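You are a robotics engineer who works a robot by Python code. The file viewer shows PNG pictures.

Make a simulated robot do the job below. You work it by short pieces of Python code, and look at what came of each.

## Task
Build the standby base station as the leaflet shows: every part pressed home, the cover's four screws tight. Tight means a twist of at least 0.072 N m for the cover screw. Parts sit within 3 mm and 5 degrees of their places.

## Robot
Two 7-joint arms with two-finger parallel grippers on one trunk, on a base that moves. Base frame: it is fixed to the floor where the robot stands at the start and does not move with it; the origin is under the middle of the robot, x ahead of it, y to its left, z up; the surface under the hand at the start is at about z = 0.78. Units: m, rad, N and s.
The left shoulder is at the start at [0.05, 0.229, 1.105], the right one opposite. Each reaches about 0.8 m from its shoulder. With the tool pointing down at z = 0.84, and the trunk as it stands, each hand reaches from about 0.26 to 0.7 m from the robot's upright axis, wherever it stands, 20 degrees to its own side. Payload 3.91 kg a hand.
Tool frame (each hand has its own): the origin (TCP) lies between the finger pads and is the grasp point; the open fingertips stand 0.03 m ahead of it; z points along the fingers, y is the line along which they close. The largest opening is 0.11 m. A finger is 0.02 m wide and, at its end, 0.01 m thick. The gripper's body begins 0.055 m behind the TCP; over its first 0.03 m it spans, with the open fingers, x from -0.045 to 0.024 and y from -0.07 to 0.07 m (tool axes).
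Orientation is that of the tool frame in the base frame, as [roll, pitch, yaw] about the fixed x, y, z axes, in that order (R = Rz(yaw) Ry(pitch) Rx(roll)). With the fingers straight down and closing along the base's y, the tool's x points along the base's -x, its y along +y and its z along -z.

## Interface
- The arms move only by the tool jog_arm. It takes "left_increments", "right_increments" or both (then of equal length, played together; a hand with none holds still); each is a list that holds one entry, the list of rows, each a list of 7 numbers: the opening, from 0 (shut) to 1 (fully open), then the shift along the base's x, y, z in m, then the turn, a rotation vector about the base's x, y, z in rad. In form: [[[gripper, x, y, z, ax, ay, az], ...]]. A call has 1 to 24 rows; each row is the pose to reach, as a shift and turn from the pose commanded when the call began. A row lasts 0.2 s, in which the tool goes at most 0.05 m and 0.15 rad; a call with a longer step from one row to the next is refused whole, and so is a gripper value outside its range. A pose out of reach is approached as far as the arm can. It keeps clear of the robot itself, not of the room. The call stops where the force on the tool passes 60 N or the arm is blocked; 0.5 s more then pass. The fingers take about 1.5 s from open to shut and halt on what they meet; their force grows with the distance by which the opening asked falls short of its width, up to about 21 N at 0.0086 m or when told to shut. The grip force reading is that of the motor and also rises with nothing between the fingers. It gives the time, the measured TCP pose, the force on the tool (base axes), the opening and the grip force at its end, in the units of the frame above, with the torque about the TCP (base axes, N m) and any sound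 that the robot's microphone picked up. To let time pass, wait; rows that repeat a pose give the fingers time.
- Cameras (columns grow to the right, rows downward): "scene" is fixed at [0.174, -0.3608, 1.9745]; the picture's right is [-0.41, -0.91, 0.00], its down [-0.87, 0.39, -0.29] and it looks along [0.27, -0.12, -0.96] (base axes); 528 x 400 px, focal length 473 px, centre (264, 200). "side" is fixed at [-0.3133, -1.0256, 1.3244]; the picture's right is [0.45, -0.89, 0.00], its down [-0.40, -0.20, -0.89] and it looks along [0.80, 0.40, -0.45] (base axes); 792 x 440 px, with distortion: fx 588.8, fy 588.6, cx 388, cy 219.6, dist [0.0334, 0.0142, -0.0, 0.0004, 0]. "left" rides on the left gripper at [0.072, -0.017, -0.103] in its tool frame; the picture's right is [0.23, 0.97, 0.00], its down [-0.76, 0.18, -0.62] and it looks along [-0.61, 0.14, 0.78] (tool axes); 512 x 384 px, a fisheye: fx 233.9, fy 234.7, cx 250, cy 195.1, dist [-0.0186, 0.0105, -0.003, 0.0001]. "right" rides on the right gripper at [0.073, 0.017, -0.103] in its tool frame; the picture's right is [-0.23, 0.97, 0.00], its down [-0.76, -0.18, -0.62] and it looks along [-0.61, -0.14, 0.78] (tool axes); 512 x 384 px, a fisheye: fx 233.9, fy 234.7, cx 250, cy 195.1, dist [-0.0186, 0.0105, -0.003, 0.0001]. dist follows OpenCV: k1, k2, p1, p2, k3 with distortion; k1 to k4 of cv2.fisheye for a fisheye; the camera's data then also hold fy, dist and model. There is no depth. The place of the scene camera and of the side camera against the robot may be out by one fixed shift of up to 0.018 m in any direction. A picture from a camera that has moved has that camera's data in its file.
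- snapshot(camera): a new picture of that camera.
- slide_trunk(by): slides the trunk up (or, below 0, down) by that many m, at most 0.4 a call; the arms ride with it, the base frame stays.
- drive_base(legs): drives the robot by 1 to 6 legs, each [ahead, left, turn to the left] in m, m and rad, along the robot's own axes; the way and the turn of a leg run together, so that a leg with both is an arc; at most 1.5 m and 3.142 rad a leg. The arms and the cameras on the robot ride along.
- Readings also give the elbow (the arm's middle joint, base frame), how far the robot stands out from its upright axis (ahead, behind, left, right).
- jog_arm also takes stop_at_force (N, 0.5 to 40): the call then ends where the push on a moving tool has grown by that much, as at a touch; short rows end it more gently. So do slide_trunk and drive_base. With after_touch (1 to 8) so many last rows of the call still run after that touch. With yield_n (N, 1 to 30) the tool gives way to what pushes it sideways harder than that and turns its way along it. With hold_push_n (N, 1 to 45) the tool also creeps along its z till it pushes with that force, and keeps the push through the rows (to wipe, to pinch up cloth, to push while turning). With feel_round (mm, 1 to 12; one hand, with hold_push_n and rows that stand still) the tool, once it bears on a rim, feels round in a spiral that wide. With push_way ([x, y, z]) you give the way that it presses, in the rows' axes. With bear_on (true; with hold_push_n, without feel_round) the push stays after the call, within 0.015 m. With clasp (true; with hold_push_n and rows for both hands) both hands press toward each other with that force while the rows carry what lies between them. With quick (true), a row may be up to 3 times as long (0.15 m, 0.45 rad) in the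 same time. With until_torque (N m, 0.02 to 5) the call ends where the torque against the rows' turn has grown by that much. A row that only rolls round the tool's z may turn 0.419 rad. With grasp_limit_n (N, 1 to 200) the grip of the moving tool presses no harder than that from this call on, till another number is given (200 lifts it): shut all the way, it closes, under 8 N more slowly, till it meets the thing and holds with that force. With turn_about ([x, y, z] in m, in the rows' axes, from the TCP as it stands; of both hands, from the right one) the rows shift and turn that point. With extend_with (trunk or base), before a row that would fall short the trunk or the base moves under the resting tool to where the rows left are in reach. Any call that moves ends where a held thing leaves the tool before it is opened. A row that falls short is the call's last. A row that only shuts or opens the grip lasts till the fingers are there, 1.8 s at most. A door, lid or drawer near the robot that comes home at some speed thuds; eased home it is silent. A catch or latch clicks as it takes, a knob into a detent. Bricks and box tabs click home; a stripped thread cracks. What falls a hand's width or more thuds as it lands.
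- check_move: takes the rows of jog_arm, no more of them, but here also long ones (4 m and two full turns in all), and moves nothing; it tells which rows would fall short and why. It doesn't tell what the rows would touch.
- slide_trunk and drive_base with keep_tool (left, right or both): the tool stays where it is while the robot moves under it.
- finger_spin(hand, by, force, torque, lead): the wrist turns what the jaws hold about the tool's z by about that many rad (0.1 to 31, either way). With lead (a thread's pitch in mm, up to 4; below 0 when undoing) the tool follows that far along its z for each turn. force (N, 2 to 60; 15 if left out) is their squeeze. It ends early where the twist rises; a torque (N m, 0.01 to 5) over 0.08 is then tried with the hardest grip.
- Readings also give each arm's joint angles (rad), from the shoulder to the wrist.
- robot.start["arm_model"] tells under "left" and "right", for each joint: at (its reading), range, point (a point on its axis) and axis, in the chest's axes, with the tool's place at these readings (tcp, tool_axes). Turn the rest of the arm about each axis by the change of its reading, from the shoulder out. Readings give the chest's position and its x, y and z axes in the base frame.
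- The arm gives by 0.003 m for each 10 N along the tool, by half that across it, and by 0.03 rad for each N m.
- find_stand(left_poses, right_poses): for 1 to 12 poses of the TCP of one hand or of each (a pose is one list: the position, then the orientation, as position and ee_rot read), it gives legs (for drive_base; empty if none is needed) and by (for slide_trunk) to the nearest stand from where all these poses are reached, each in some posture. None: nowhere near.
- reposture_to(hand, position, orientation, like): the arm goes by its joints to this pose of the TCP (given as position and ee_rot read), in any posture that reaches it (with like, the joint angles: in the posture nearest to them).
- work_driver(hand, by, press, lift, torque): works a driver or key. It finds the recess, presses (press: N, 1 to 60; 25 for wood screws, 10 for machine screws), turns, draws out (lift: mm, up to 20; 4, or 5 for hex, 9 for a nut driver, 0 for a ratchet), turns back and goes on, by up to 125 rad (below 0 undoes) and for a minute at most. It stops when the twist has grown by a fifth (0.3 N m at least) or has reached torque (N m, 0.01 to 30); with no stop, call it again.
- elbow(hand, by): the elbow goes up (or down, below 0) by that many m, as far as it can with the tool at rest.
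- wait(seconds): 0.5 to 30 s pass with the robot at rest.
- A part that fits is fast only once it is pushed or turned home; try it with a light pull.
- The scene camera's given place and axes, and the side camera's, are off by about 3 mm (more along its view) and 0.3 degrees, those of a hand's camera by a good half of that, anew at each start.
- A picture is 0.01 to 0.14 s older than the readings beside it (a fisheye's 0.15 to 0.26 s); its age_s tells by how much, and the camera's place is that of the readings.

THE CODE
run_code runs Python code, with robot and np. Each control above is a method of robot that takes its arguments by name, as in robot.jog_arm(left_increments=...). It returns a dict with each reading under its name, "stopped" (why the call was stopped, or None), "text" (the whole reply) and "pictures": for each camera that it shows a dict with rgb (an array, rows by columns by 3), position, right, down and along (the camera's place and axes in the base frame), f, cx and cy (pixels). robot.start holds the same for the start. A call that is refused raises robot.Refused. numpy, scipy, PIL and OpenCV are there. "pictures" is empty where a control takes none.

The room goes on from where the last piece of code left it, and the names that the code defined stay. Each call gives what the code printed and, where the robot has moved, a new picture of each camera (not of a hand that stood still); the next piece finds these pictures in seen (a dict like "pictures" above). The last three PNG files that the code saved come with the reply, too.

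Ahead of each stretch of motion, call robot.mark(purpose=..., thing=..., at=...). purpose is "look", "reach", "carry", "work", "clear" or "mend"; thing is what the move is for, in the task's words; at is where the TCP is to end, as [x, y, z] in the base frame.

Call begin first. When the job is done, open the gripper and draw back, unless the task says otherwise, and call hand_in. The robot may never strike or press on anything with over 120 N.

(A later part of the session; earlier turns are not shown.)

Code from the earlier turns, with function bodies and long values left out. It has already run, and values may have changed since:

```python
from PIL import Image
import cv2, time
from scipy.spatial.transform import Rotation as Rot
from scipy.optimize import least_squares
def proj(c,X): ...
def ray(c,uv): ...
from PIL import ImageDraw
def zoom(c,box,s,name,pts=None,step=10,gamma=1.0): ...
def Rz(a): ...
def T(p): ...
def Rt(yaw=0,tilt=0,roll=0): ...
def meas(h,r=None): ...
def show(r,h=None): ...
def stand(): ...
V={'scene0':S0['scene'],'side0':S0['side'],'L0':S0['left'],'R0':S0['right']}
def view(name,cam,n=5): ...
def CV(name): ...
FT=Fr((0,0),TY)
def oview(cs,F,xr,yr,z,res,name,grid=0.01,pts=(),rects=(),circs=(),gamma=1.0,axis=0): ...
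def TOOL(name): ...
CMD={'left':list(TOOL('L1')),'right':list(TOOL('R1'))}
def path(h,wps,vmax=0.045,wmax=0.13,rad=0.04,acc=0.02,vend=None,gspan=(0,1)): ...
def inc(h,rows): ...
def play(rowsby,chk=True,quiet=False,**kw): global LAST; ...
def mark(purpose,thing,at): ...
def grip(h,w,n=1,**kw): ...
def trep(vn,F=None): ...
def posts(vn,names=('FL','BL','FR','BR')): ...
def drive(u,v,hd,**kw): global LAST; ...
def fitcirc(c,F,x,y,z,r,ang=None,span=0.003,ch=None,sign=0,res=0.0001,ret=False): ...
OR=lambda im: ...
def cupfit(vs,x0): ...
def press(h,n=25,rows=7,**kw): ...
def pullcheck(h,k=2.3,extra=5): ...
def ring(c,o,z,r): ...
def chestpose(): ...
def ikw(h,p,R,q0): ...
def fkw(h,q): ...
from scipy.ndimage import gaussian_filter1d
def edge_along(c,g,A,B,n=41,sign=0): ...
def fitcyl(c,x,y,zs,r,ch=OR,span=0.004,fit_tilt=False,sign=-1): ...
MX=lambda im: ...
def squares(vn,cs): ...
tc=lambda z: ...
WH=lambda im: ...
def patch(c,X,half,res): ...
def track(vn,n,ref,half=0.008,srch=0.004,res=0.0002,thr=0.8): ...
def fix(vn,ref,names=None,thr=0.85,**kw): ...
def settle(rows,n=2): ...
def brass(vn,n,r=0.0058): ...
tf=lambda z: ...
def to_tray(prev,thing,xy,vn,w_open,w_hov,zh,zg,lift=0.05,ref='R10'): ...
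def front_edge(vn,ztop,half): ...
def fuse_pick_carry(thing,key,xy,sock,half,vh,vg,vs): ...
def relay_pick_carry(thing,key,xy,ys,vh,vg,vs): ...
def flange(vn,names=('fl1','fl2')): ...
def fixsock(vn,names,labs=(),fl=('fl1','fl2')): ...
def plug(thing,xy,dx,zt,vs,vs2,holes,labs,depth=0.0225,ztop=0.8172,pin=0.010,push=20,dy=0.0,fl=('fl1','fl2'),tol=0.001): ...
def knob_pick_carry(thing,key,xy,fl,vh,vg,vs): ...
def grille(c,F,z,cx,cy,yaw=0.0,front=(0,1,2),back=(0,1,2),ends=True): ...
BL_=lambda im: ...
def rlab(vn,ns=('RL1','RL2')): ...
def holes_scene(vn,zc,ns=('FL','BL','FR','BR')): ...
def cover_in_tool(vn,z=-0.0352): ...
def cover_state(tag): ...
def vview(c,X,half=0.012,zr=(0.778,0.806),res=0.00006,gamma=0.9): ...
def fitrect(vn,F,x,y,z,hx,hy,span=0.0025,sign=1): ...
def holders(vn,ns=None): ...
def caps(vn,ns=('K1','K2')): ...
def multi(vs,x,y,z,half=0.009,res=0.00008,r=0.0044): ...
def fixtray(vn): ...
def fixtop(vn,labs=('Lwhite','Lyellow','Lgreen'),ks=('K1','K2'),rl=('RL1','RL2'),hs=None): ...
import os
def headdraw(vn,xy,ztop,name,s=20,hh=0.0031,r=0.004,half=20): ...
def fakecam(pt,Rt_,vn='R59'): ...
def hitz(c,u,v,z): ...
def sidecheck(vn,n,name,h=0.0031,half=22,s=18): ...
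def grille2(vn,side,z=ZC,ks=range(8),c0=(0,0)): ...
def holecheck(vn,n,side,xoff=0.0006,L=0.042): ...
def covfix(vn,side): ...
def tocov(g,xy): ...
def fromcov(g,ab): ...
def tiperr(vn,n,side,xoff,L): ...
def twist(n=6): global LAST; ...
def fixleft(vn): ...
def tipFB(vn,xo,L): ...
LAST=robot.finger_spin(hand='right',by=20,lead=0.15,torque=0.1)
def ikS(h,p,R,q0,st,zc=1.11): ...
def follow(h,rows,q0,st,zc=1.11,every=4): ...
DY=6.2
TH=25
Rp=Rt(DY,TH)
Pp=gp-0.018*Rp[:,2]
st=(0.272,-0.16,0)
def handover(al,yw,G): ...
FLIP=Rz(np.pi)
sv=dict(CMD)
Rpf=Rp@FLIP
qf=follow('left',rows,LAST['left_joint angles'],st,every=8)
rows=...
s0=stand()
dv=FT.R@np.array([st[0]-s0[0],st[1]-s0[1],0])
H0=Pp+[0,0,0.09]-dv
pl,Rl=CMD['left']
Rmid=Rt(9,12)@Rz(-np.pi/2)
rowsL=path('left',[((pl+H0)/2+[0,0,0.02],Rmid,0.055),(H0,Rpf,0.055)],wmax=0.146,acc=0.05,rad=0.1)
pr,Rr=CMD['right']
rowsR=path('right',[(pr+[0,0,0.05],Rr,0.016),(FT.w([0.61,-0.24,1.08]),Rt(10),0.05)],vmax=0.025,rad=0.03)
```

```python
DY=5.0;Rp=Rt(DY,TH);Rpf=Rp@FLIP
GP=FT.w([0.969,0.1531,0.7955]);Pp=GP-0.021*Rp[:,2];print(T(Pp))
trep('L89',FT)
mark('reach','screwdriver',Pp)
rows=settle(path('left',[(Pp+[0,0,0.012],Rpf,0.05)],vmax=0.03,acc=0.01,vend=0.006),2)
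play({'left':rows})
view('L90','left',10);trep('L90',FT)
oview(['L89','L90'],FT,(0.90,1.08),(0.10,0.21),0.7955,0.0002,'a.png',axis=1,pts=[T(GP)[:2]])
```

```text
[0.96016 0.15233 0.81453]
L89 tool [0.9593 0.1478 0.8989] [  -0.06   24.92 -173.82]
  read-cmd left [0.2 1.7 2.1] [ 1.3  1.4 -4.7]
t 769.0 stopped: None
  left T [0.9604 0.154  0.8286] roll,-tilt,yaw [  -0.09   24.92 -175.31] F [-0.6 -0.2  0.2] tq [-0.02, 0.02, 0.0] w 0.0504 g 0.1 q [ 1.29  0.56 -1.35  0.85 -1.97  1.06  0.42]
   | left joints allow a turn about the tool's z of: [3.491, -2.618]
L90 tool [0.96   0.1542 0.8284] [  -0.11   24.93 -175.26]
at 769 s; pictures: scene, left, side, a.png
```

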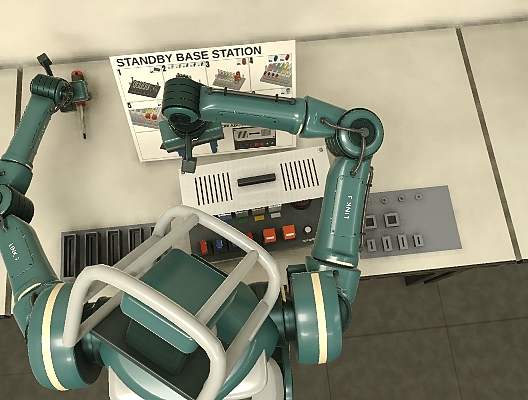

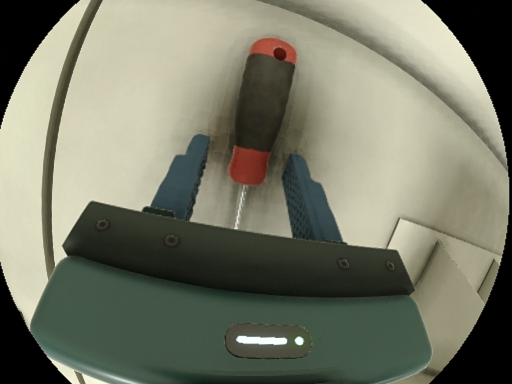

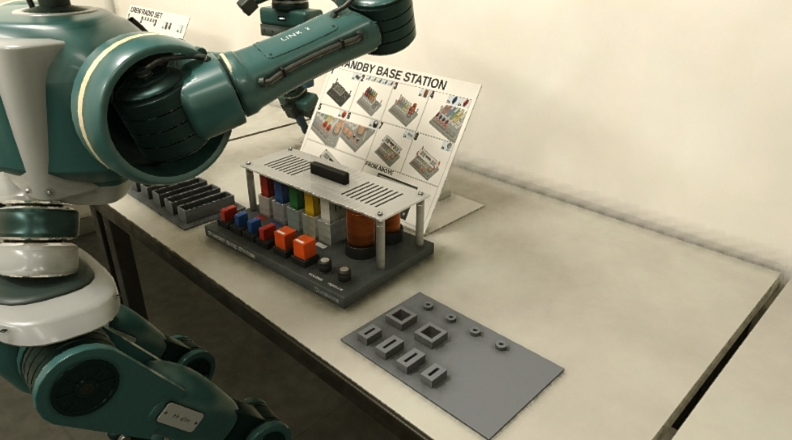

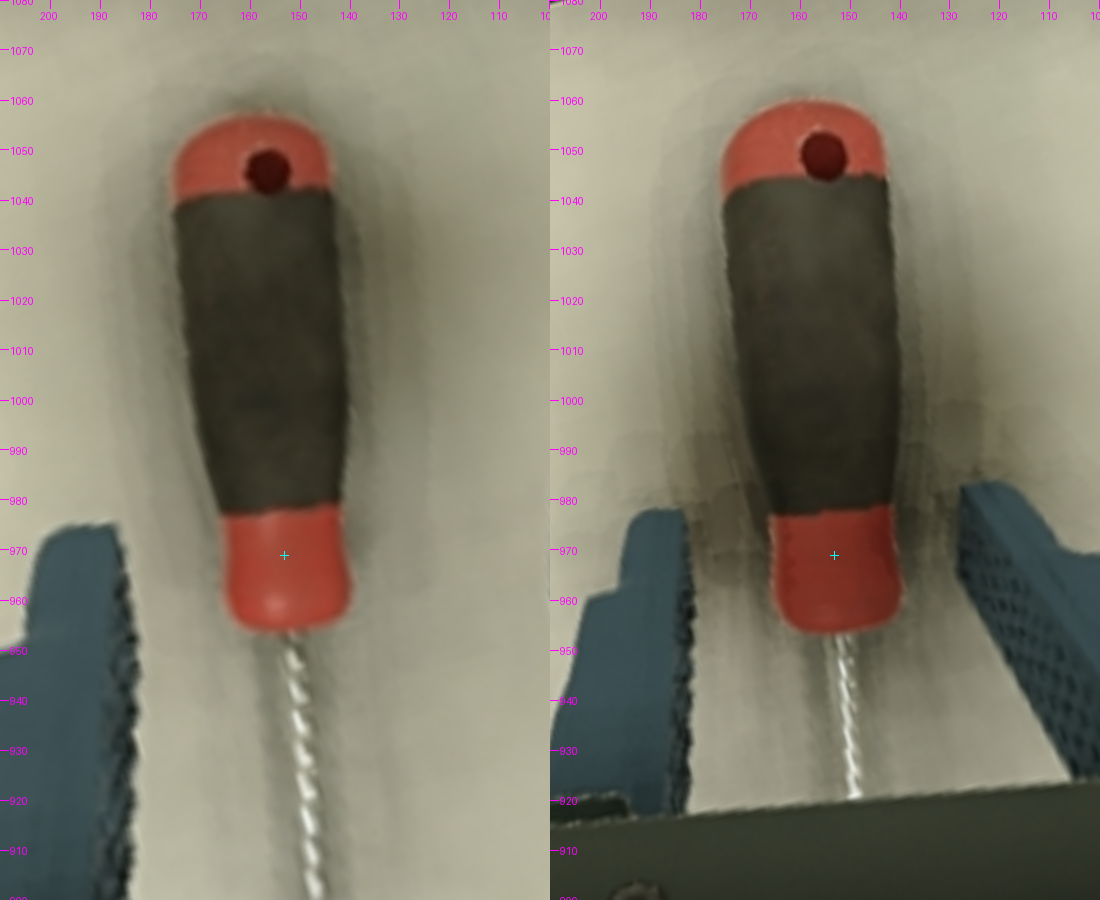

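```python
def widths(vn,us,z=0.7955):
    c=CV(vn);g=c['rgb'].astype(np.float32)[...,1];us=np.array(us);vc=0.1531+(us-0.969)*0.085
    W=lambda v:FT.o+np.stack([us,v,0*us+z],1)@FT.R.T
    A,B=W(vc-0.022),W(vc-0.006);f,_=edge_along(c,g,A,B,n=121,sign=-1);v1=vc-0.022+0.016*f
    A,B=W(vc+0.006),W(vc+0.022);f,_=edge_along(c,g,A,B,n=121,sign=1);v2=vc+0.006+0.016*f
    return v2-v1,(v1+v2)/2
us=np.arange(0.958,1.05,0.004)
for k in('L88','L89','L90'):
    w,m=widths(k,us);print(k,np.round(w*1000,1),'\n',np.round(m*1000,1),np.round(T(CV(k)['position']),3),w[(us>1.005)&(us<1.036)].mean(),np.polyfit(us-0.969,m,1))
```

```text
L88 [23.6 27.  27.7 27.7 22.3 29.1 25.8 32.4 33.2 34.2 31.2 31.5 31.9 31.1 32.  31.9 32.  32.4 31.8 32.1 32.4 32.4 31.6 21.5] 
 [150.8 149.7 149.6 149.  152.2 150.1 153.  151.1 151.4 152.  154.2 154.6 155.  155.4 155.9 156.1 156.5 157.1 157.3 158.  158.1 158.2 159.1 164.4] [0.926 0.119 1.023] 0.03190456724312777 [0.12573 0.15014]
L89 [22.5 24.5 24.3 22.6 22.5 24.3 26.  27.8 28.8 30.6 30.9 32.2 31.9 31.7 32.6 32.5 31.8 32.2 32.5 31.8 32.6 30.8 23.2 28.7] 
 [152.2 152.4 152.6 153.  153.2 154.4 154.7 155.  155.4 155.7 155.8 156.3 156.5 156.4 157.3 157.4 157.9 158.4 158.6 159.1 159.  159.4 163.5 159.6] [0.979 0.166 1.022] 0.03213574325417479 [0.09429 0.15312]
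L90 [22.8 25.1 23.9 23.  23.2 33.9 29.7 31.3 29.6 30.3 31.4 32.3 32.9 32.8 32.8 33.2 33.  33.6 33.6 33.4 33.4 31.5 24.7 24. ] 
 [152.2 152.2 152.6 152.8 153.7 153.3 156.3 156.8 155.2 155.5 155.8 156.  156.3 156.4 157.  157.2 157.5 158.  158.  158.5 158.8 158.2 163.5 163. ] [0.98  0.172 0.952] 0.03316252920627594 [0.09544 0.15311]
at 769 s; pictures: none, as the robot has not moved
```

```python
p,R=TOOL('L90');d=Pp-p;print(np.round(T(d)*1000,1))
p0,R0=CMD['left'];d=d*np.array([0.7,0.7,1])
rows=[(p0+d*s,R0,0.05-0.008*s) for s in(0.25,0.5,0.75,1.0)]
play({'left':rows+[rows[-1]]},chk=False,stop_at_force=4)
view('L91','left',10);trep('L91',FT)
oview(['L90','L91'],FT,(0.90,1.08),(0.10,0.21),0.7955,0.0002,'a.png',axis=1,pts=[T(GP)[:2]])
```

```text
[  0.2  -1.9 -13.9]
  read-cmd left [0.6 2.3 1.3] [ 0.1 -7.7 -3.6]
t 770.7 stopped: None
  left T [0.9609 0.1533 0.814 ] roll,-tilt,yaw [   0.03   25.44 -175.19] F [ 1.  -0.4 -0.1] tq [0.03, -0.02, -0.03] w 0.0424 g 0.2 q [ 1.26  0.55 -1.35  0.83 -1.98  1.03  0.42]
   | left joints allow a turn about the tool's z of: [3.491, -2.618]
L91 tool [0.9606 0.1531 0.8138] [  -0.     25.42 -175.16]
at 771 s; pictures: scene, left, side, a.png
```

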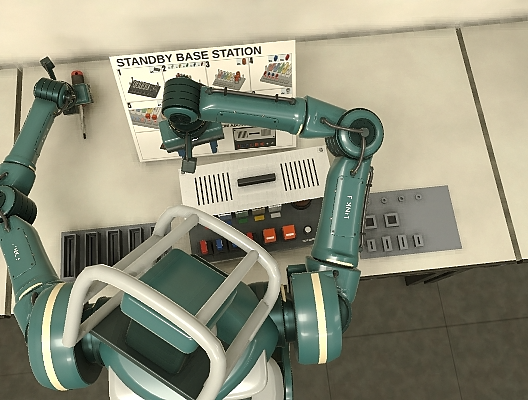

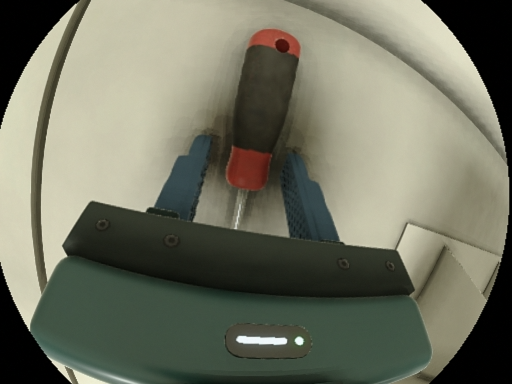

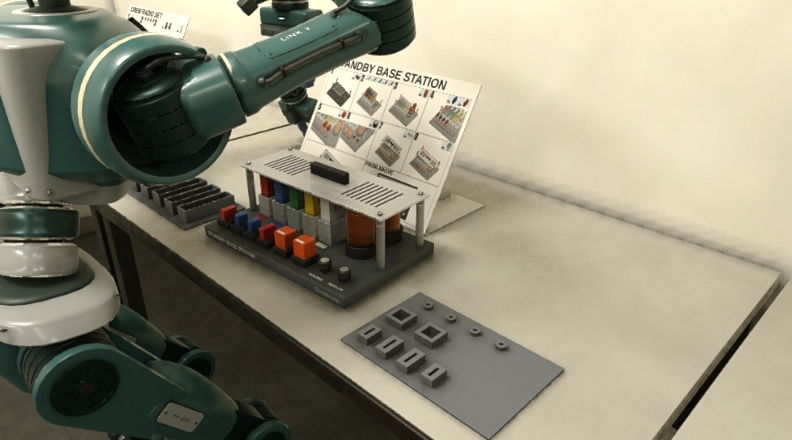

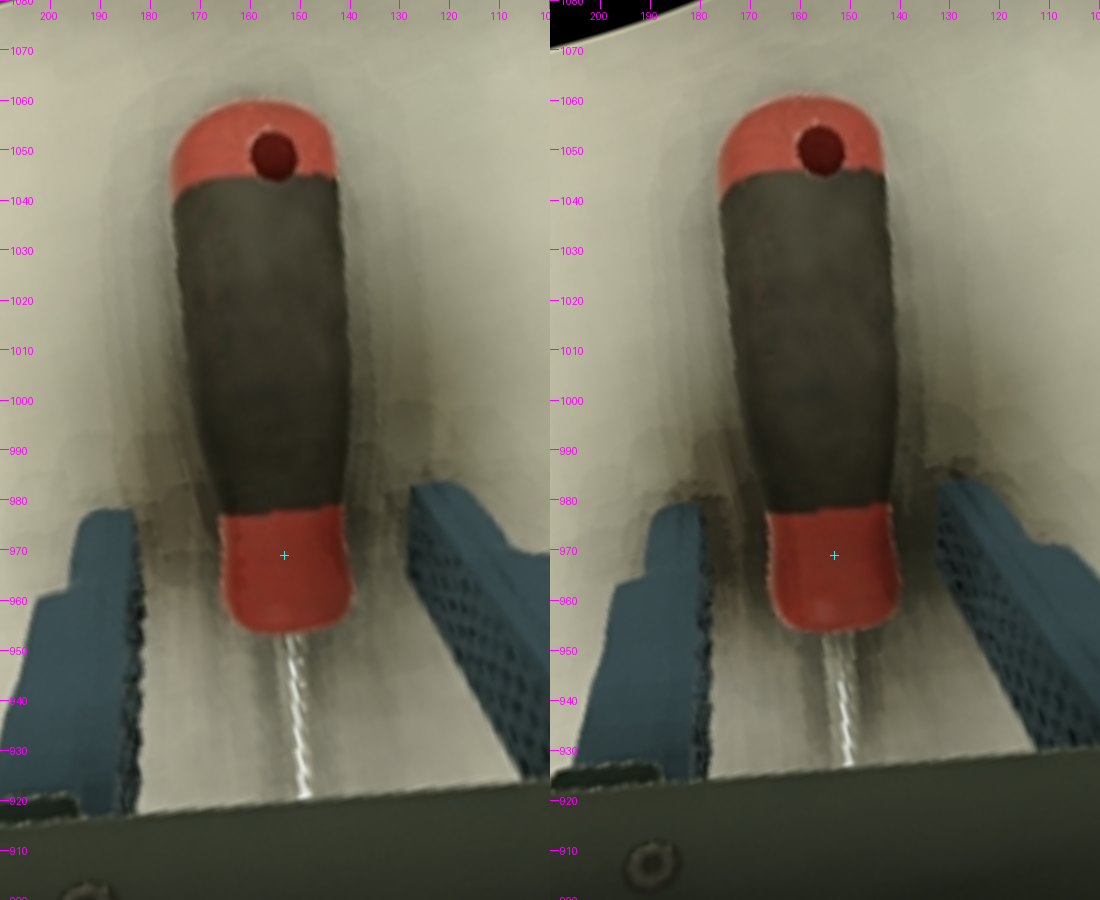

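```python
grip('left',0.0,2);PICK=[CMD['left'][0].copy(),CMD['left'][1].copy()];PICKM=meas('left');ZCH0=LAST['chest position'][2]
view('L92','left',8)
assert 0.018<LAST['left_gripper_width']<0.034
mark('carry','screwdriver',PICK[0]+[0,0,0.11])
LAST=robot.slide_trunk(by=0.11);show(LAST)
for h in CMD: CMD[h]=list(meas(h))
view('L93','left',10)
ims=[np.array(zoom(V[k],(190,10,330,240),4,'c.png',step=20)) for k in ['L92','L93']]
Image.fromarray(np.concatenate(ims,1)).save('a.png');os.remove('c.png')
print(LAST['left_force'],LAST['left_ft_torque'],LAST['chest position'])
```

```text
read-cmd left [0.7 2.2 1.5] [ 0.1 -7.7 -3.6]
t 771.7 stopped: None
  left T [0.9609 0.1532 0.8142] roll,-tilt,yaw [   0.03   25.44 -175.19] F [-0.1 -0.4  0.1] tq [-0.05, 0.0, -0.02] w 0.0266 g 21.1 q [ 1.26  0.55 -1.35  0.83 -1.98  1.03  0.42]
   | left joints allow a turn about the tool's z of: [3.491, -2.618]
t 774.5 stopped: the arm was blocked (the scanner: something stands in the trunk's way); the commanded pose is now the measured one
  left T [0.9611 0.1522 0.8942] roll,-tilt,yaw [   0.03   25.32 -175.19] F [ 1.2  0.4 -0.8] tq [-0.01, 0.02, -0.03] w 0.0266 g 20.9 q [ 1.26  0.55 -1.34  0.83 -1.99  1.03  0.42]
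  right T [ 0.6647 -0.194   1.1588] roll,-tilt,yaw [0.09 0.11 9.93] F [-0.4 -0.7 -0.5] tq [-0.02, 0.01, 0.01] w 0.0503 g 0.2 q [ 1.87  0.34 -1.41  1.71  1.9  -1.78  1.25]
   | stops so far: 1
   | stopped: the arm was blocked (the scanner: something stands in the trunk's way); the commanded pose is now the measured one
[1.3, 0.0, -0.8] [-0.01, 0.02, -0.03] [0.209, -0.2397, 1.1893]
at 774 s; pictures: scene, right, left, side, a.png
```

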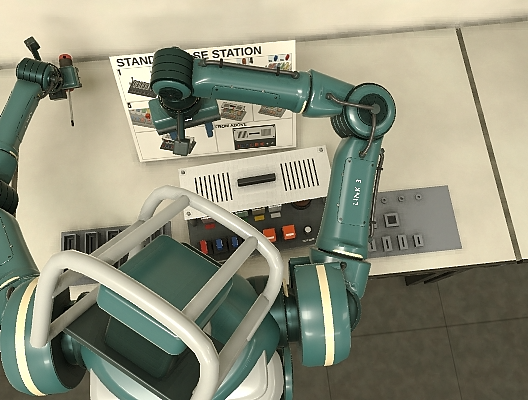

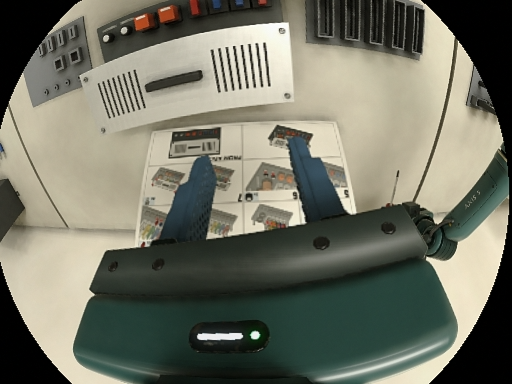

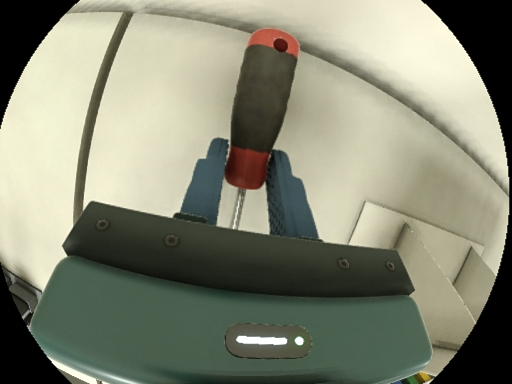

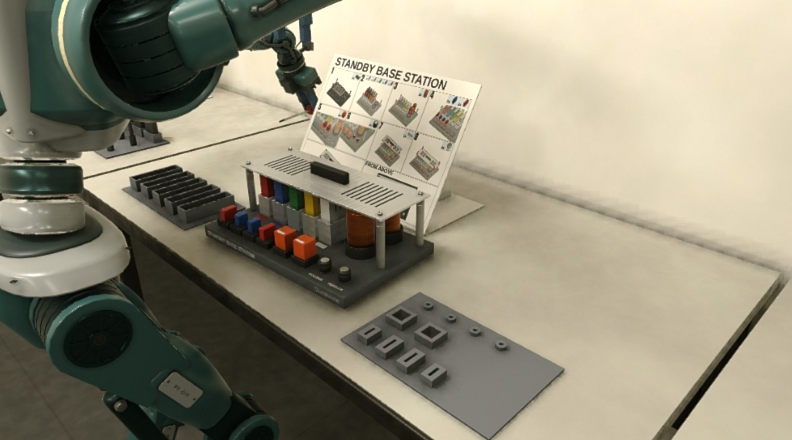

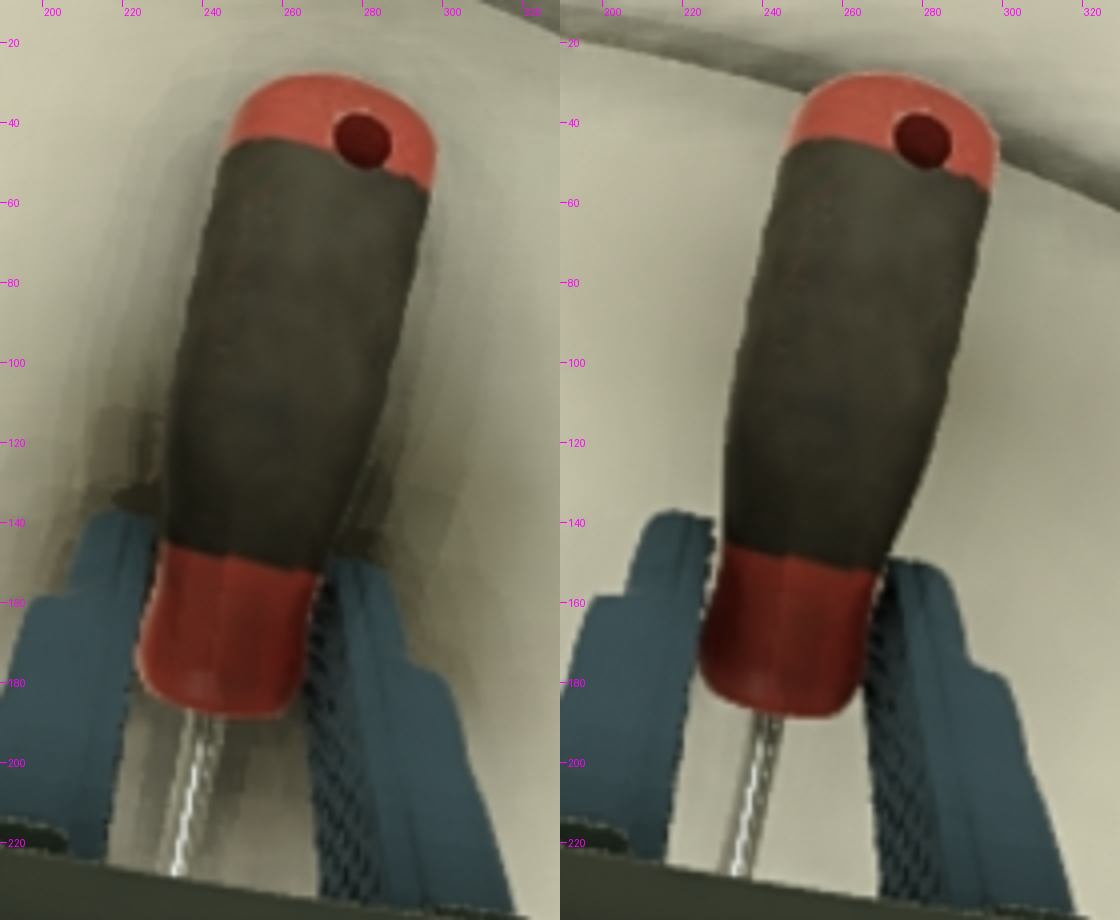

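```python
view('side23','side',8);c=CV('side23')
e=np.array([FT.w([0.407,v,z]) for z in(0.78,0.74) for v in np.arange(-0.5,0.11,0.1)])
zoom(V['side23'],(0,150,330,440),3,'a.png',step=20,pts=proj(c,e),gamma=0.7)
print(LAST['text'][-600:])
```

```text
right_ft_torque: [-0.02, 0.01, 0.01]
right_gripper_width: 0.0503
right_grasp_force: 0.2
right_joint angles: [1.871, 0.335, -1.412, 1.712, 1.895, -1.777, 1.253]
right_elbow: [0.4266, -0.6454, 1.2795]
trunk travel left (down, up): [-0.408, 0.095]
robot x, y, heading: [0.2098, -0.2437, -0.32]
stands out: [0.726, 0.295, 0.437, 0.37]
chest position: [0.209, -0.2397, 1.1893]
chest axes: [[0.9481, -0.3179, -0.0004], [0.3179, 0.9481, -0.0001], [0.0004, 0.0, 1.0]]
stops so far: 1
stopped: the arm was blocked (the scanner: something stands in the trunk's way); the commanded pose is now the measured one
at 774 s; pictures: a.png
```

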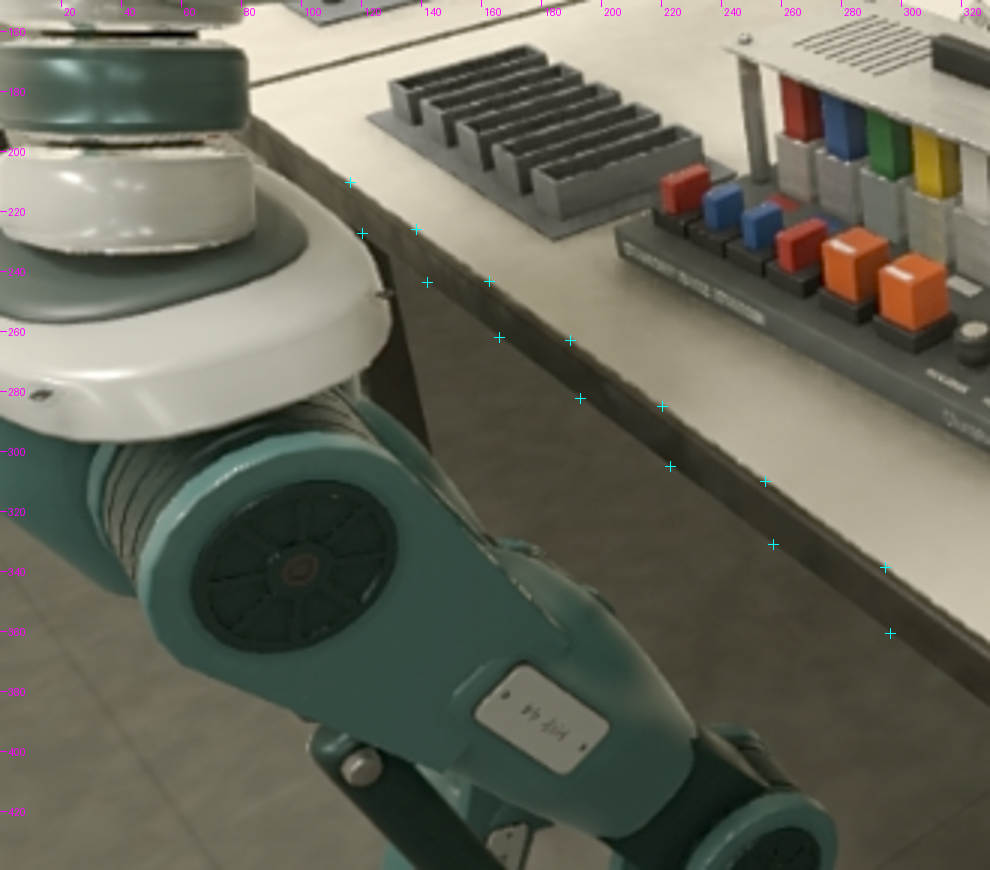

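```python
def atv(c,uv,v):
    d=T(ray(c,uv));o=T(np.array(c['position']));return o+d*(v-o[1])/d[1]
for uv,vs in(((100,340),(-0.25,-0.27)),((135,305),(-0.25,-0.22)),((160,335),(-0.25,-0.22)),((190,365),(-0.25,-0.22)),((130,250),(-0.17,-0.2)),((255,440),(-0.25,))):
    print(uv,[np.round(atv(c,uv,v),3).tolist() for v in vs])
al,yw,G=58,12,[0.70,-0.04,1.11]
RL=Rt(-90+yw,TH+90-al)@FLIP;RR=Rt(yw,0,al);tdir=RR[:,2];GH=FT.w(G)
PL=GH-0.021*RL[:,2];PR=GH-0.053*tdir
pl,Rl=CMD['left'];pr,Rr=CMD['right']
rowsL=path('left',[(FT.w([0.90,0.14,1.03]),Rt(-5,30)@FLIP,0),(PL,RL,0)],rad=0.08,acc=0.012);print(len(rowsL))
rowsR=path('right',[(PR-0.085*tdir,RR,0.055)],vmax=0.02,wmax=0.09);print(len(rowsR))
s1=stand();zc=LAST['chest position'][2]
follow('left',rowsL,LAST['left_joint angles'],s1,zc,5);follow('right',rowsR,LAST['right_joint angles'],s1,zc,5)
N=max(len(rowsL),len(rowsR));pad=lambda r:r+[r[-1]]*(N-len(r))
print(robot.check_move(left_increments=[inc('left',pad(rowsL))],right_increments=[inc('right',pad(rowsR))])['text'])
# sweep of tip and butt
for p,R,w in rowsL[::3]:
    g=p+R@[0,0,0.021];t_=R@[-np.cos(np.radians(TH)),0,-np.sin(np.radians(TH))];print(np.round(T(g+0.12*t_),3),np.round(T(g-0.09*t_),3))
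```

```text
(100, 340) [[0.226, -0.25, 0.741], [0.221, -0.27, 0.755]]
(135, 305) [[0.287, -0.25, 0.776], [0.296, -0.22, 0.756]]
(160, 335) [[0.314, -0.25, 0.702], [0.325, -0.22, 0.68]]
(190, 365) [[0.354, -0.25, 0.614], [0.367, -0.22, 0.589]]
(130, 250) [[0.324, -0.17, 0.827], [0.314, -0.2, 0.843]]
(255, 440) [[0.459, -0.25, 0.352]]
17
12
0 [0.958 0.152 0.902] [ 1.26  0.58 -1.34  0.89 -1.99  1.04  0.43] err 0.0 0.000 elbow [0.59 0.21 1.11]
5 [0.877 0.12  1.035] [ 1.36  0.94 -1.26  1.57 -1.89  1.18  0.43] err 0.0 0.000 elbow [0.52 0.3  1.15]
10 [0.781 0.045 1.084] [ 1.27  1.15 -1.12  1.92 -1.49  0.98 -0.09] err 0.0 0.000 elbow [0.47 0.34 1.16]
15 [ 0.7  -0.02  1.12] [ 1.18  1.17 -0.99  2.06 -1.11  0.96 -0.58] err 0.0 0.000 elbow [0.46 0.34 1.15]
16 [ 0.696 -0.023  1.121] [ 1.18  1.16 -0.99  2.07 -1.09  0.97 -0.6 ] err 0.0 0.000 elbow [0.46 0.34 1.15]
0 [ 0.668 -0.192  1.16 ] [ 1.85  0.36 -1.39  1.72  1.91 -1.74  1.25] err 0.0 0.000 elbow [ 0.61 -0.49  1.28]
5 [ 0.694 -0.174  1.171] [ 1.68  0.48 -1.24  1.68  1.97 -1.49  1.09] err 0.0 0.000 elbow [ 0.61 -0.52  1.23]
10 [ 0.721 -0.157  1.182] [ 1.46  0.52 -1.08  1.62  2.09 -1.25  0.88] err 0.0 0.000 elbow [ 0.6  -0.54  1.17]
11 [ 0.724 -0.154  1.183] [ 1.43  0.52 -1.06  1.61  2.11 -1.23  0.85] err 0.0 0.000 elbow [ 0.6  -0.54  1.16]
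every row is in reach
[0.847 0.143 0.881] [1.057 0.159 0.884]
[0.808 0.146 0.961] [1.017 0.139 0.974]
[0.758 0.14  1.01 ] [0.954 0.073 1.046]
[0.722 0.122 1.022] [ 0.877 -0.004  1.087]
[0.696 0.092 1.035] [ 0.788 -0.072  1.128]
[0.68  0.062 1.045] [ 0.722 -0.112  1.155]
at 774 s; pictures: scene, side
```

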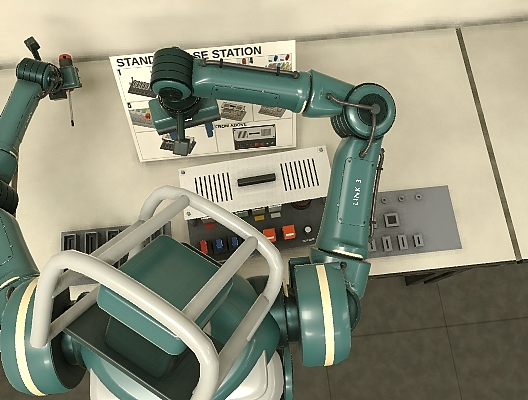

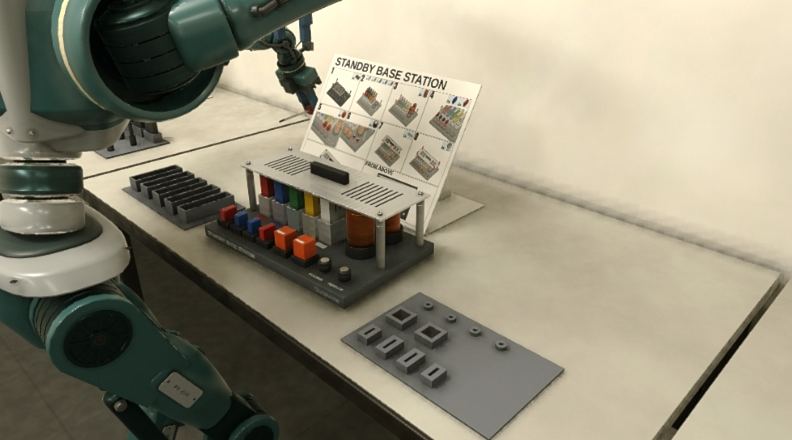

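```python
rowsL=path('left',[(FT.w([0.86,0.16,1.07]),Rt(-8,32)@FLIP,0),(PL,RL,0)],rad=0.08,acc=0.012);print(len(rowsL))
rowsR=path('right',[(PR-0.10*tdir,RR,0.055)],vmax=0.02,wmax=0.08);print(len(rowsR))
mark('carry','screwdriver',PL)
play({'left':settle(rowsL,2),'right':rowsR})
view('L94','left',10);view('R94','right',10);view('side24','side',8);view('scene94','scene',8)
Image.fromarray(V['R94']['rgb']).resize((1024,768),Image.BICUBIC).save('a.png')
Image.fromarray(V['L94']['rgb']).resize((1024,768),Image.BICUBIC).save('b.png')
```

```text
18
14
  read-cmd left [-0.3 -1.   0.8] [0.8 0.5 1.8]
  read-cmd right [0.9 1.5 1. ] [ 0.1  1.  -2.1]
t 778.5 stopped: None
  left T [ 0.696  -0.0237  1.1222] roll,-tilt,yaw [  0.03  56.95 102.13] F [-0.4 -0.6  0.4] tq [0.05, -0.01, 0.01] w 0.0265 g 21.7 q [ 1.21  1.16 -1.01  2.07 -1.09  0.96 -0.59]
  right T [ 0.7279 -0.1654  1.1921] roll,-tilt,yaw [58.02  0.06 11.88] F [ 0.7 -0.2 -0.6] tq [0.03, -0.01, 0.02] w 0.0551 g 0.0 q [ 1.44  0.53 -1.05  1.58  2.14 -1.26  0.84]
   | left joints allow a turn about the tool's z of: [2.443, -3.665]
   | right joints allow a turn about the tool's z of: [2.618, -3.84]
   | stops so far: 1
at 779 s; pictures: scene, right, left, side, a.png, b.png
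```

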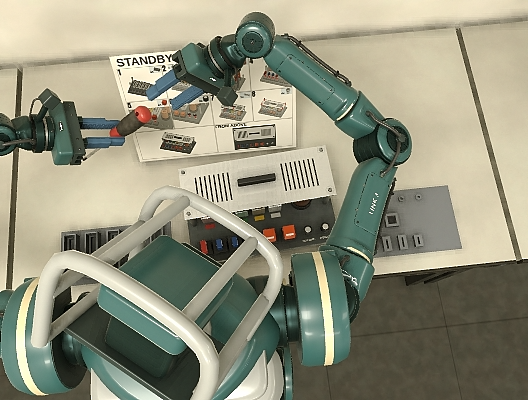

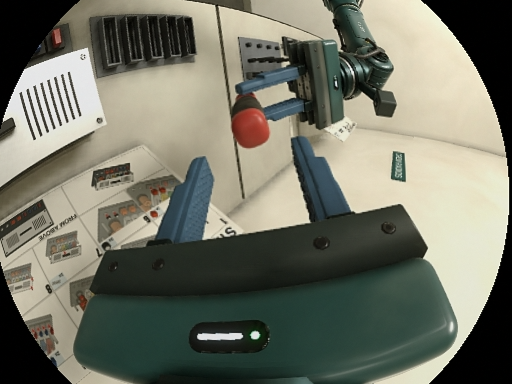

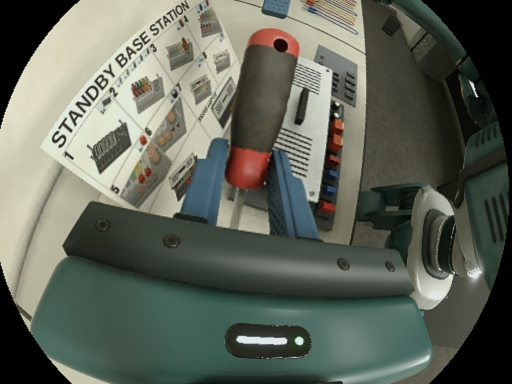

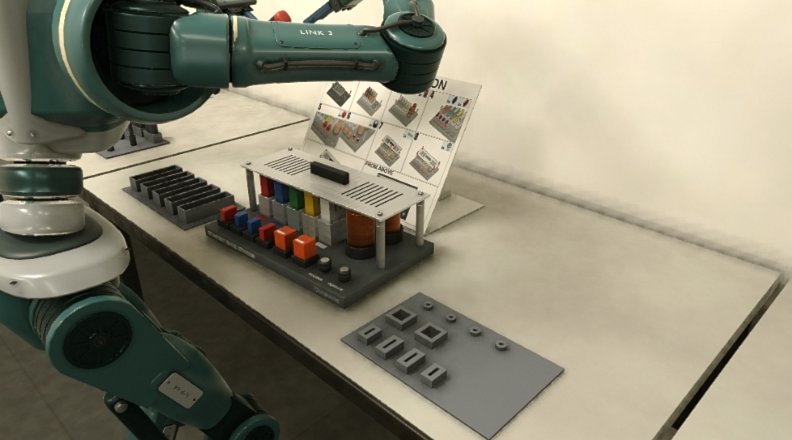

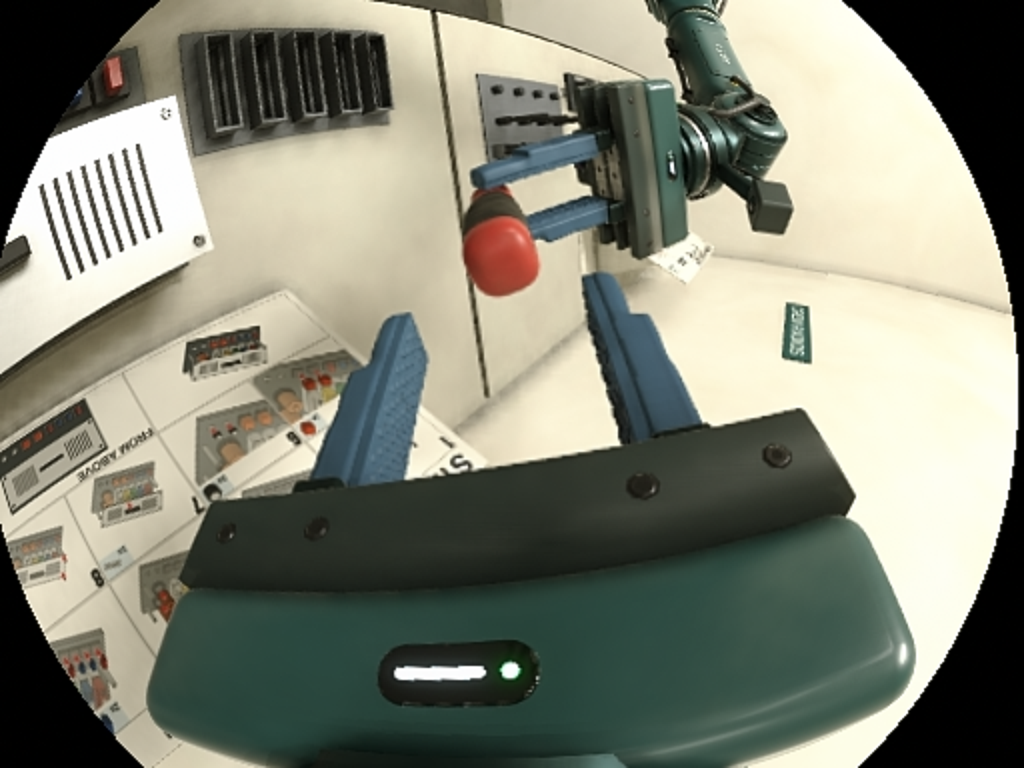

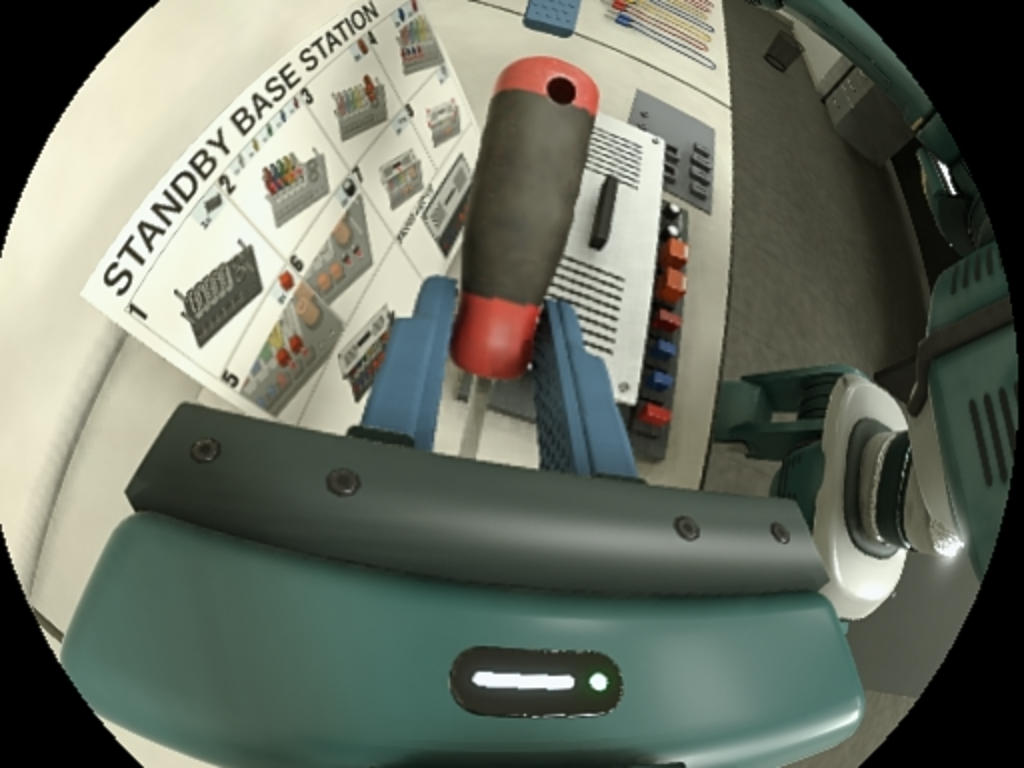

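```python
from scipy.spatial import ConvexHull
# handle profile: s from the butt, half width across flats
PS=np.array([0,0.001,0.003,0.006,0.012,0.03,0.05,0.06,0.07,0.078,0.086,0.094,0.099,0.101]);PRr=np.array([0.006,0.009,0.012,0.0142,0.015,0.015,0.0147,0.0142,0.0125,0.011,0.011,0.0118,0.0105,0.007])
def handle_pts(butt,Rd,ne=3.0,k=1.0,ss=None):
    ss=np.linspace(0,0.101,52) if ss is None else ss;a=np.linspace(0,2*np.pi,48,endpoint=False)
    cx=np.sign(np.cos(a))*np.abs(np.cos(a))**(2/ne);cy=np.sign(np.sin(a))*np.abs(np.sin(a))**(2/ne)
    r=np.interp(ss,PS,PRr)*k
    P_=np.stack([np.outer(r,cx),np.outer(r,cy),np.outer(ss,np.ones_like(a))],-1)
    return butt+P_@Rd.T
def draw_handle(vn,butt,Rd,box,s,name,cam=None,extra=None):
    c=cam or CV(vn);im=zoom(V[vn],box,s,name,step=20);d=ImageDraw.Draw(im)
    P_=handle_pts(butt,Rd);M=np.zeros((im.height,im.width),np.uint8)
    for i in range(len(P_)-1):
        uv=proj(c,P_[i:i+2].reshape(-1,3));q=((uv-[box[0],box[1]]+.5)*s).astype(np.int32);cv2.fillConvexPoly(M,cv2.convexHull(q),255)
    for ct in cv2.findContours(M,cv2.RETR_EXTERNAL,cv2.CHAIN_APPROX_NONE)[0]:
        for x,y in ct[::6,0]: d.ellipse([x-1,y-1,x+1,y+1],fill=(0,255,255))
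    ax=[butt+Rd[:,2]*t for t in np.arange(0.101,0.2101,0.004)]
    for q in proj(c,np.array(ax+(list(extra) if extra is not None else []))):
        x=(q[0]-box[0]+.5)*s;y=(q[1]-box[1]+.5)*s;d.ellipse([x-1.5,y-1.5,x+1.5,y+1.5],fill=(255,255,0))
    im.save(name);return np.array(im)
# driver in the left tool frame, as picked
pL,RLm=TOOL('L92');ax0=-FT.R@np.array([np.cos(np.radians(5.3)),np.sin(np.radians(5.3)),0])
B0=FT.w([1.0565,0.1608,0.7955]);Rd0=np.stack([np.cross([0,0,1.],ax0),[0,0,1.],ax0],1)
DL=[RLm.T@(B0-pL),RLm.T@Rd0];print(np.round(DL[0],4),np.round(DL[1],3))
pL,RLm=TOOL('L94');B=pL+RLm@DL[0];Rd=RLm@DL[1]
pR,RRm=TOOL('R94');print('in right tool',np.round(RRm.T@(B-pR),4),np.round(RRm.T@Rd[:,2],4))
a=draw_handle('L94',B,Rd,(200,0,320,240),4,'c.png');b=draw_handle('R94',B,Rd,(210,60,290,156),10,'c.png')
Image.fromarray(np.concatenate([a,b],1)).save('a.png');os.remove('c.png')
```

```text
[0.0789 0.0003 0.058 ] [[ 0.007  0.429 -0.903]
 [ 1.     0.     0.008]
 [ 0.004 -0.903 -0.429]]
in right tool [ 0.0026 -0.0008  0.0655] [0.0137 0.0088 0.9999]
at 779 s; pictures: a.png
```

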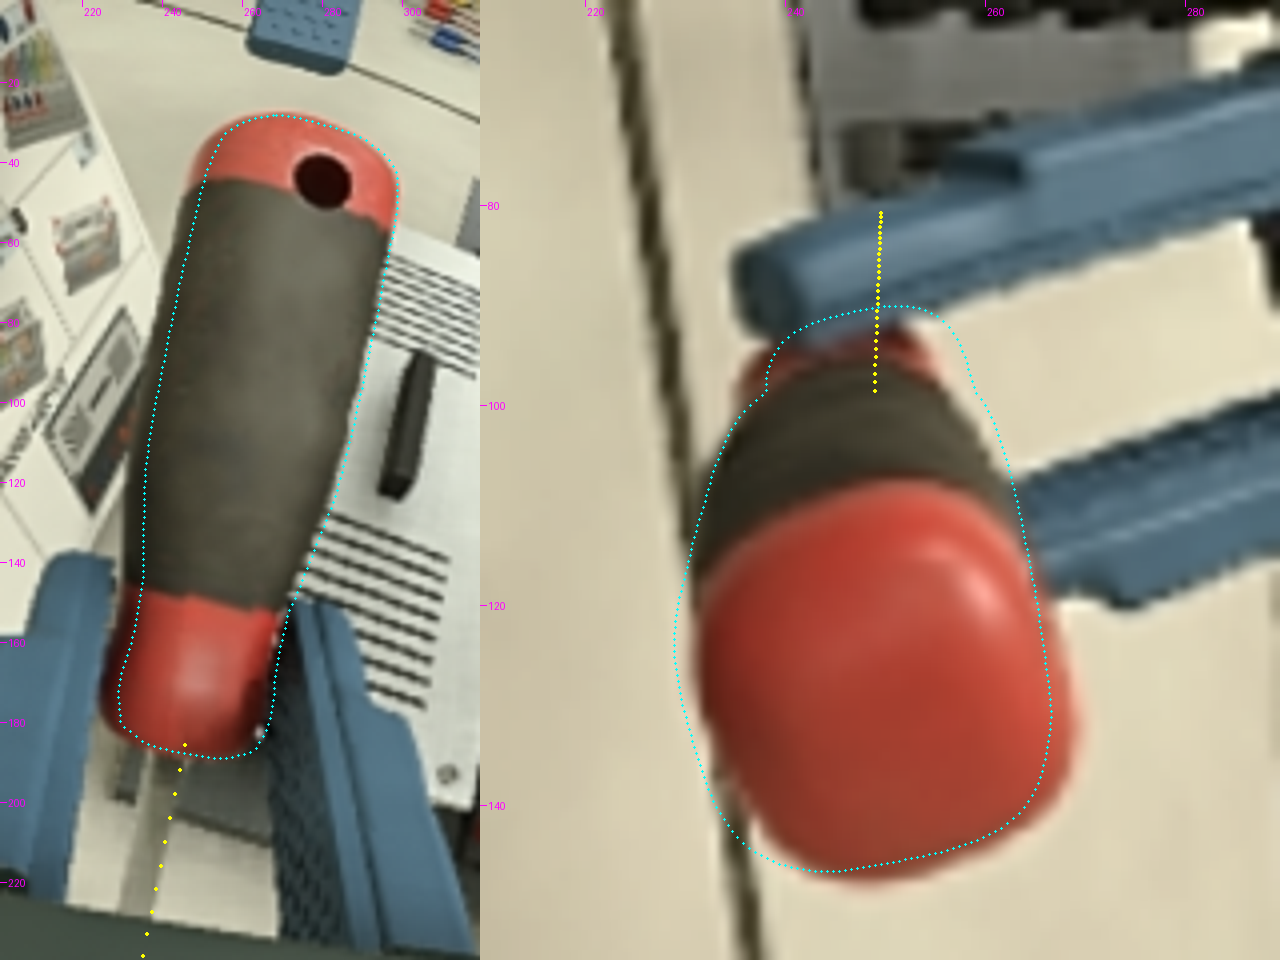

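```python
def contour_obs(vn,c,butt,Rd,k,ne,keep,span=5):
    P_=handle_pts(butt,Rd,ne,k);s=4;H,W=V[vn]['rgb'].shape[:2];M=np.zeros((H*s,W*s),np.uint8);UV=proj(c,P_.reshape(-1,3)).reshape(len(P_),-1,2)
    for i in range(len(P_)-1): cv2.fillConvexPoly(M,cv2.convexHull(((UV[i:i+2].reshape(-1,2)+.5)*s).astype(np.int32)),255)
    ct=max(cv2.findContours(M,cv2.RETR_EXTERNAL,cv2.CHAIN_APPROX_NONE)[0],key=len)[:,0]/s-.5
    ct=gaussian_filter1d(ct,6,axis=0,mode='wrap');tg=np.roll(ct,-3,0)-np.roll(ct,3,0);n=np.stack([-tg[:,1],tg[:,0]],1);n/=np.linalg.norm(n,axis=1)[:,None]
    if np.mean(np.sum(n*(ct-ct.mean(0)),1))<0: n=-n
    lab=cv2.cvtColor(V[vn]['rgb'],cv2.COLOR_RGB2LAB).astype(np.float32);out=[]
    for e,nn in zip(ct[::8],n[::8]):
        if not keep(e): continue
        t=np.arange(-span,span+.01,0.2);q=(e+t[:,None]*nn).astype(np.float32)
        pr=cv2.remap(lab,q[None,:,0],q[None,:,1],cv2.INTER_CUBIC)[0];d=np.linalg.norm(gaussian_filter1d(pr,2.5,axis=0,order=1,mode='nearest'),axis=1)
        j=d.argmax()
        if j in(0,len(t)-1) or d[j]<3: continue
        i=np.unravel_index(np.linalg.norm(UV-e,axis=2).argmin(),UV.shape[:2])[0]
        out.append((q[j],nn,i))
    return out
def sil_res(c,obs,butt,Rd,k,ne):
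    P_=handle_pts(butt,Rd,ne,k);UV=proj(c,P_.reshape(-1,3)).reshape(len(P_),-1,2)
    return np.array([((UV[max(0,i-2):i+3].reshape(-1,2)-e)@n).max() for e,n,i in obs])
def fit_driver(views,butt,Rd,k=1.0,ne=3.0,free=None,sp=0.0015,spans=(5,3,2),fixshape=False):
    "views: {name:(cam or None,keep)}; the view named free may be shifted"
    x=np.zeros(11);x[6]=k;x[7]=ne
    def un(x): return butt+x[:3],Rd@Rot.from_rotvec(x[3:6]).as_matrix()
    def cam(vn,x):
        c=dict(views[vn][0] or CV(vn))
        if vn==free: c['position']=np.array(c['position'])+x[8:11]
        return c
    for span in spans:
        obs={vn:contour_obs(vn,cam(vn,x),*un(x),x[6],x[7],views[vn][1],span) for vn in views}
        f=lambda x:np.concatenate([sil_res(cam(vn,x),obs[vn],*un(x),x[6],x[7])/0.4 for vn in views]+[x[:3]/0.01,x[3:5]/0.1,[x[5]/0.02],[(x[6]-k)/(0.001 if fixshape else 0.04),(x[7]-ne)/(0.01 if fixshape else 0.5)],x[8:11]/sp])
        s=least_squares(f,x,loss='cauchy',x_scale=[.001]*3+[.01]*3+[.01,.1]+[.001]*3);x=s.x
    print('n',{vn:len(o) for vn,o in obs.items()},'med px %.2f'%(0.4*np.median(np.abs(s.fun))),'k,ne',np.round(x[6:8],3),'shift',np.round(x[8:]*1000,1))
    return (*un(x),x)
keepL=lambda e:e[1]<135 or e[1]>180
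keepR=lambda e:e[1]>94 and not(e[0]>258 and 105<e[1]<121)
B2,Rd2,x=fit_driver({'L94':(None,keepL),'R94':(None,keepR)},B,Rd,free='L94')
print('in right tool',np.round(RRm.T@(B2-pR),4),np.round(RRm.T@Rd2[:,2],4))
print('in left tool',np.round(RLm.T@(B2-x[8:]-pL),4),np.round(RLm.T@Rd2[:,2],4))
PRr0=PRr.copy();PRr=PRr0*x[6]
cl=dict(CV('L94'));cl['position']=cl['position']+x[8:]
a=draw_handle('L94',B2,Rd2,(200,0,320,240),4,'c.png',cam=cl);b=draw_handle('R94',B2,Rd2,(210,60,290,156),10,'c.png')
Image.fromarray(np.concatenate([a,b],1)).save('a.png');os.remove('c.png')
```

```text
n {'L94': 129, 'R94': 54} med px 0.26 k,ne [1.085 2.136] shift [ 0.6  0.5 -2.1]
in right tool [0.0009 0.0009 0.0681] [ 0.0045 -0.0563  0.9984]
in left tool [ 0.0795 -0.0008  0.0547] [-0.9292 -0.001  -0.3696]
at 779 s; pictures: a.png
```

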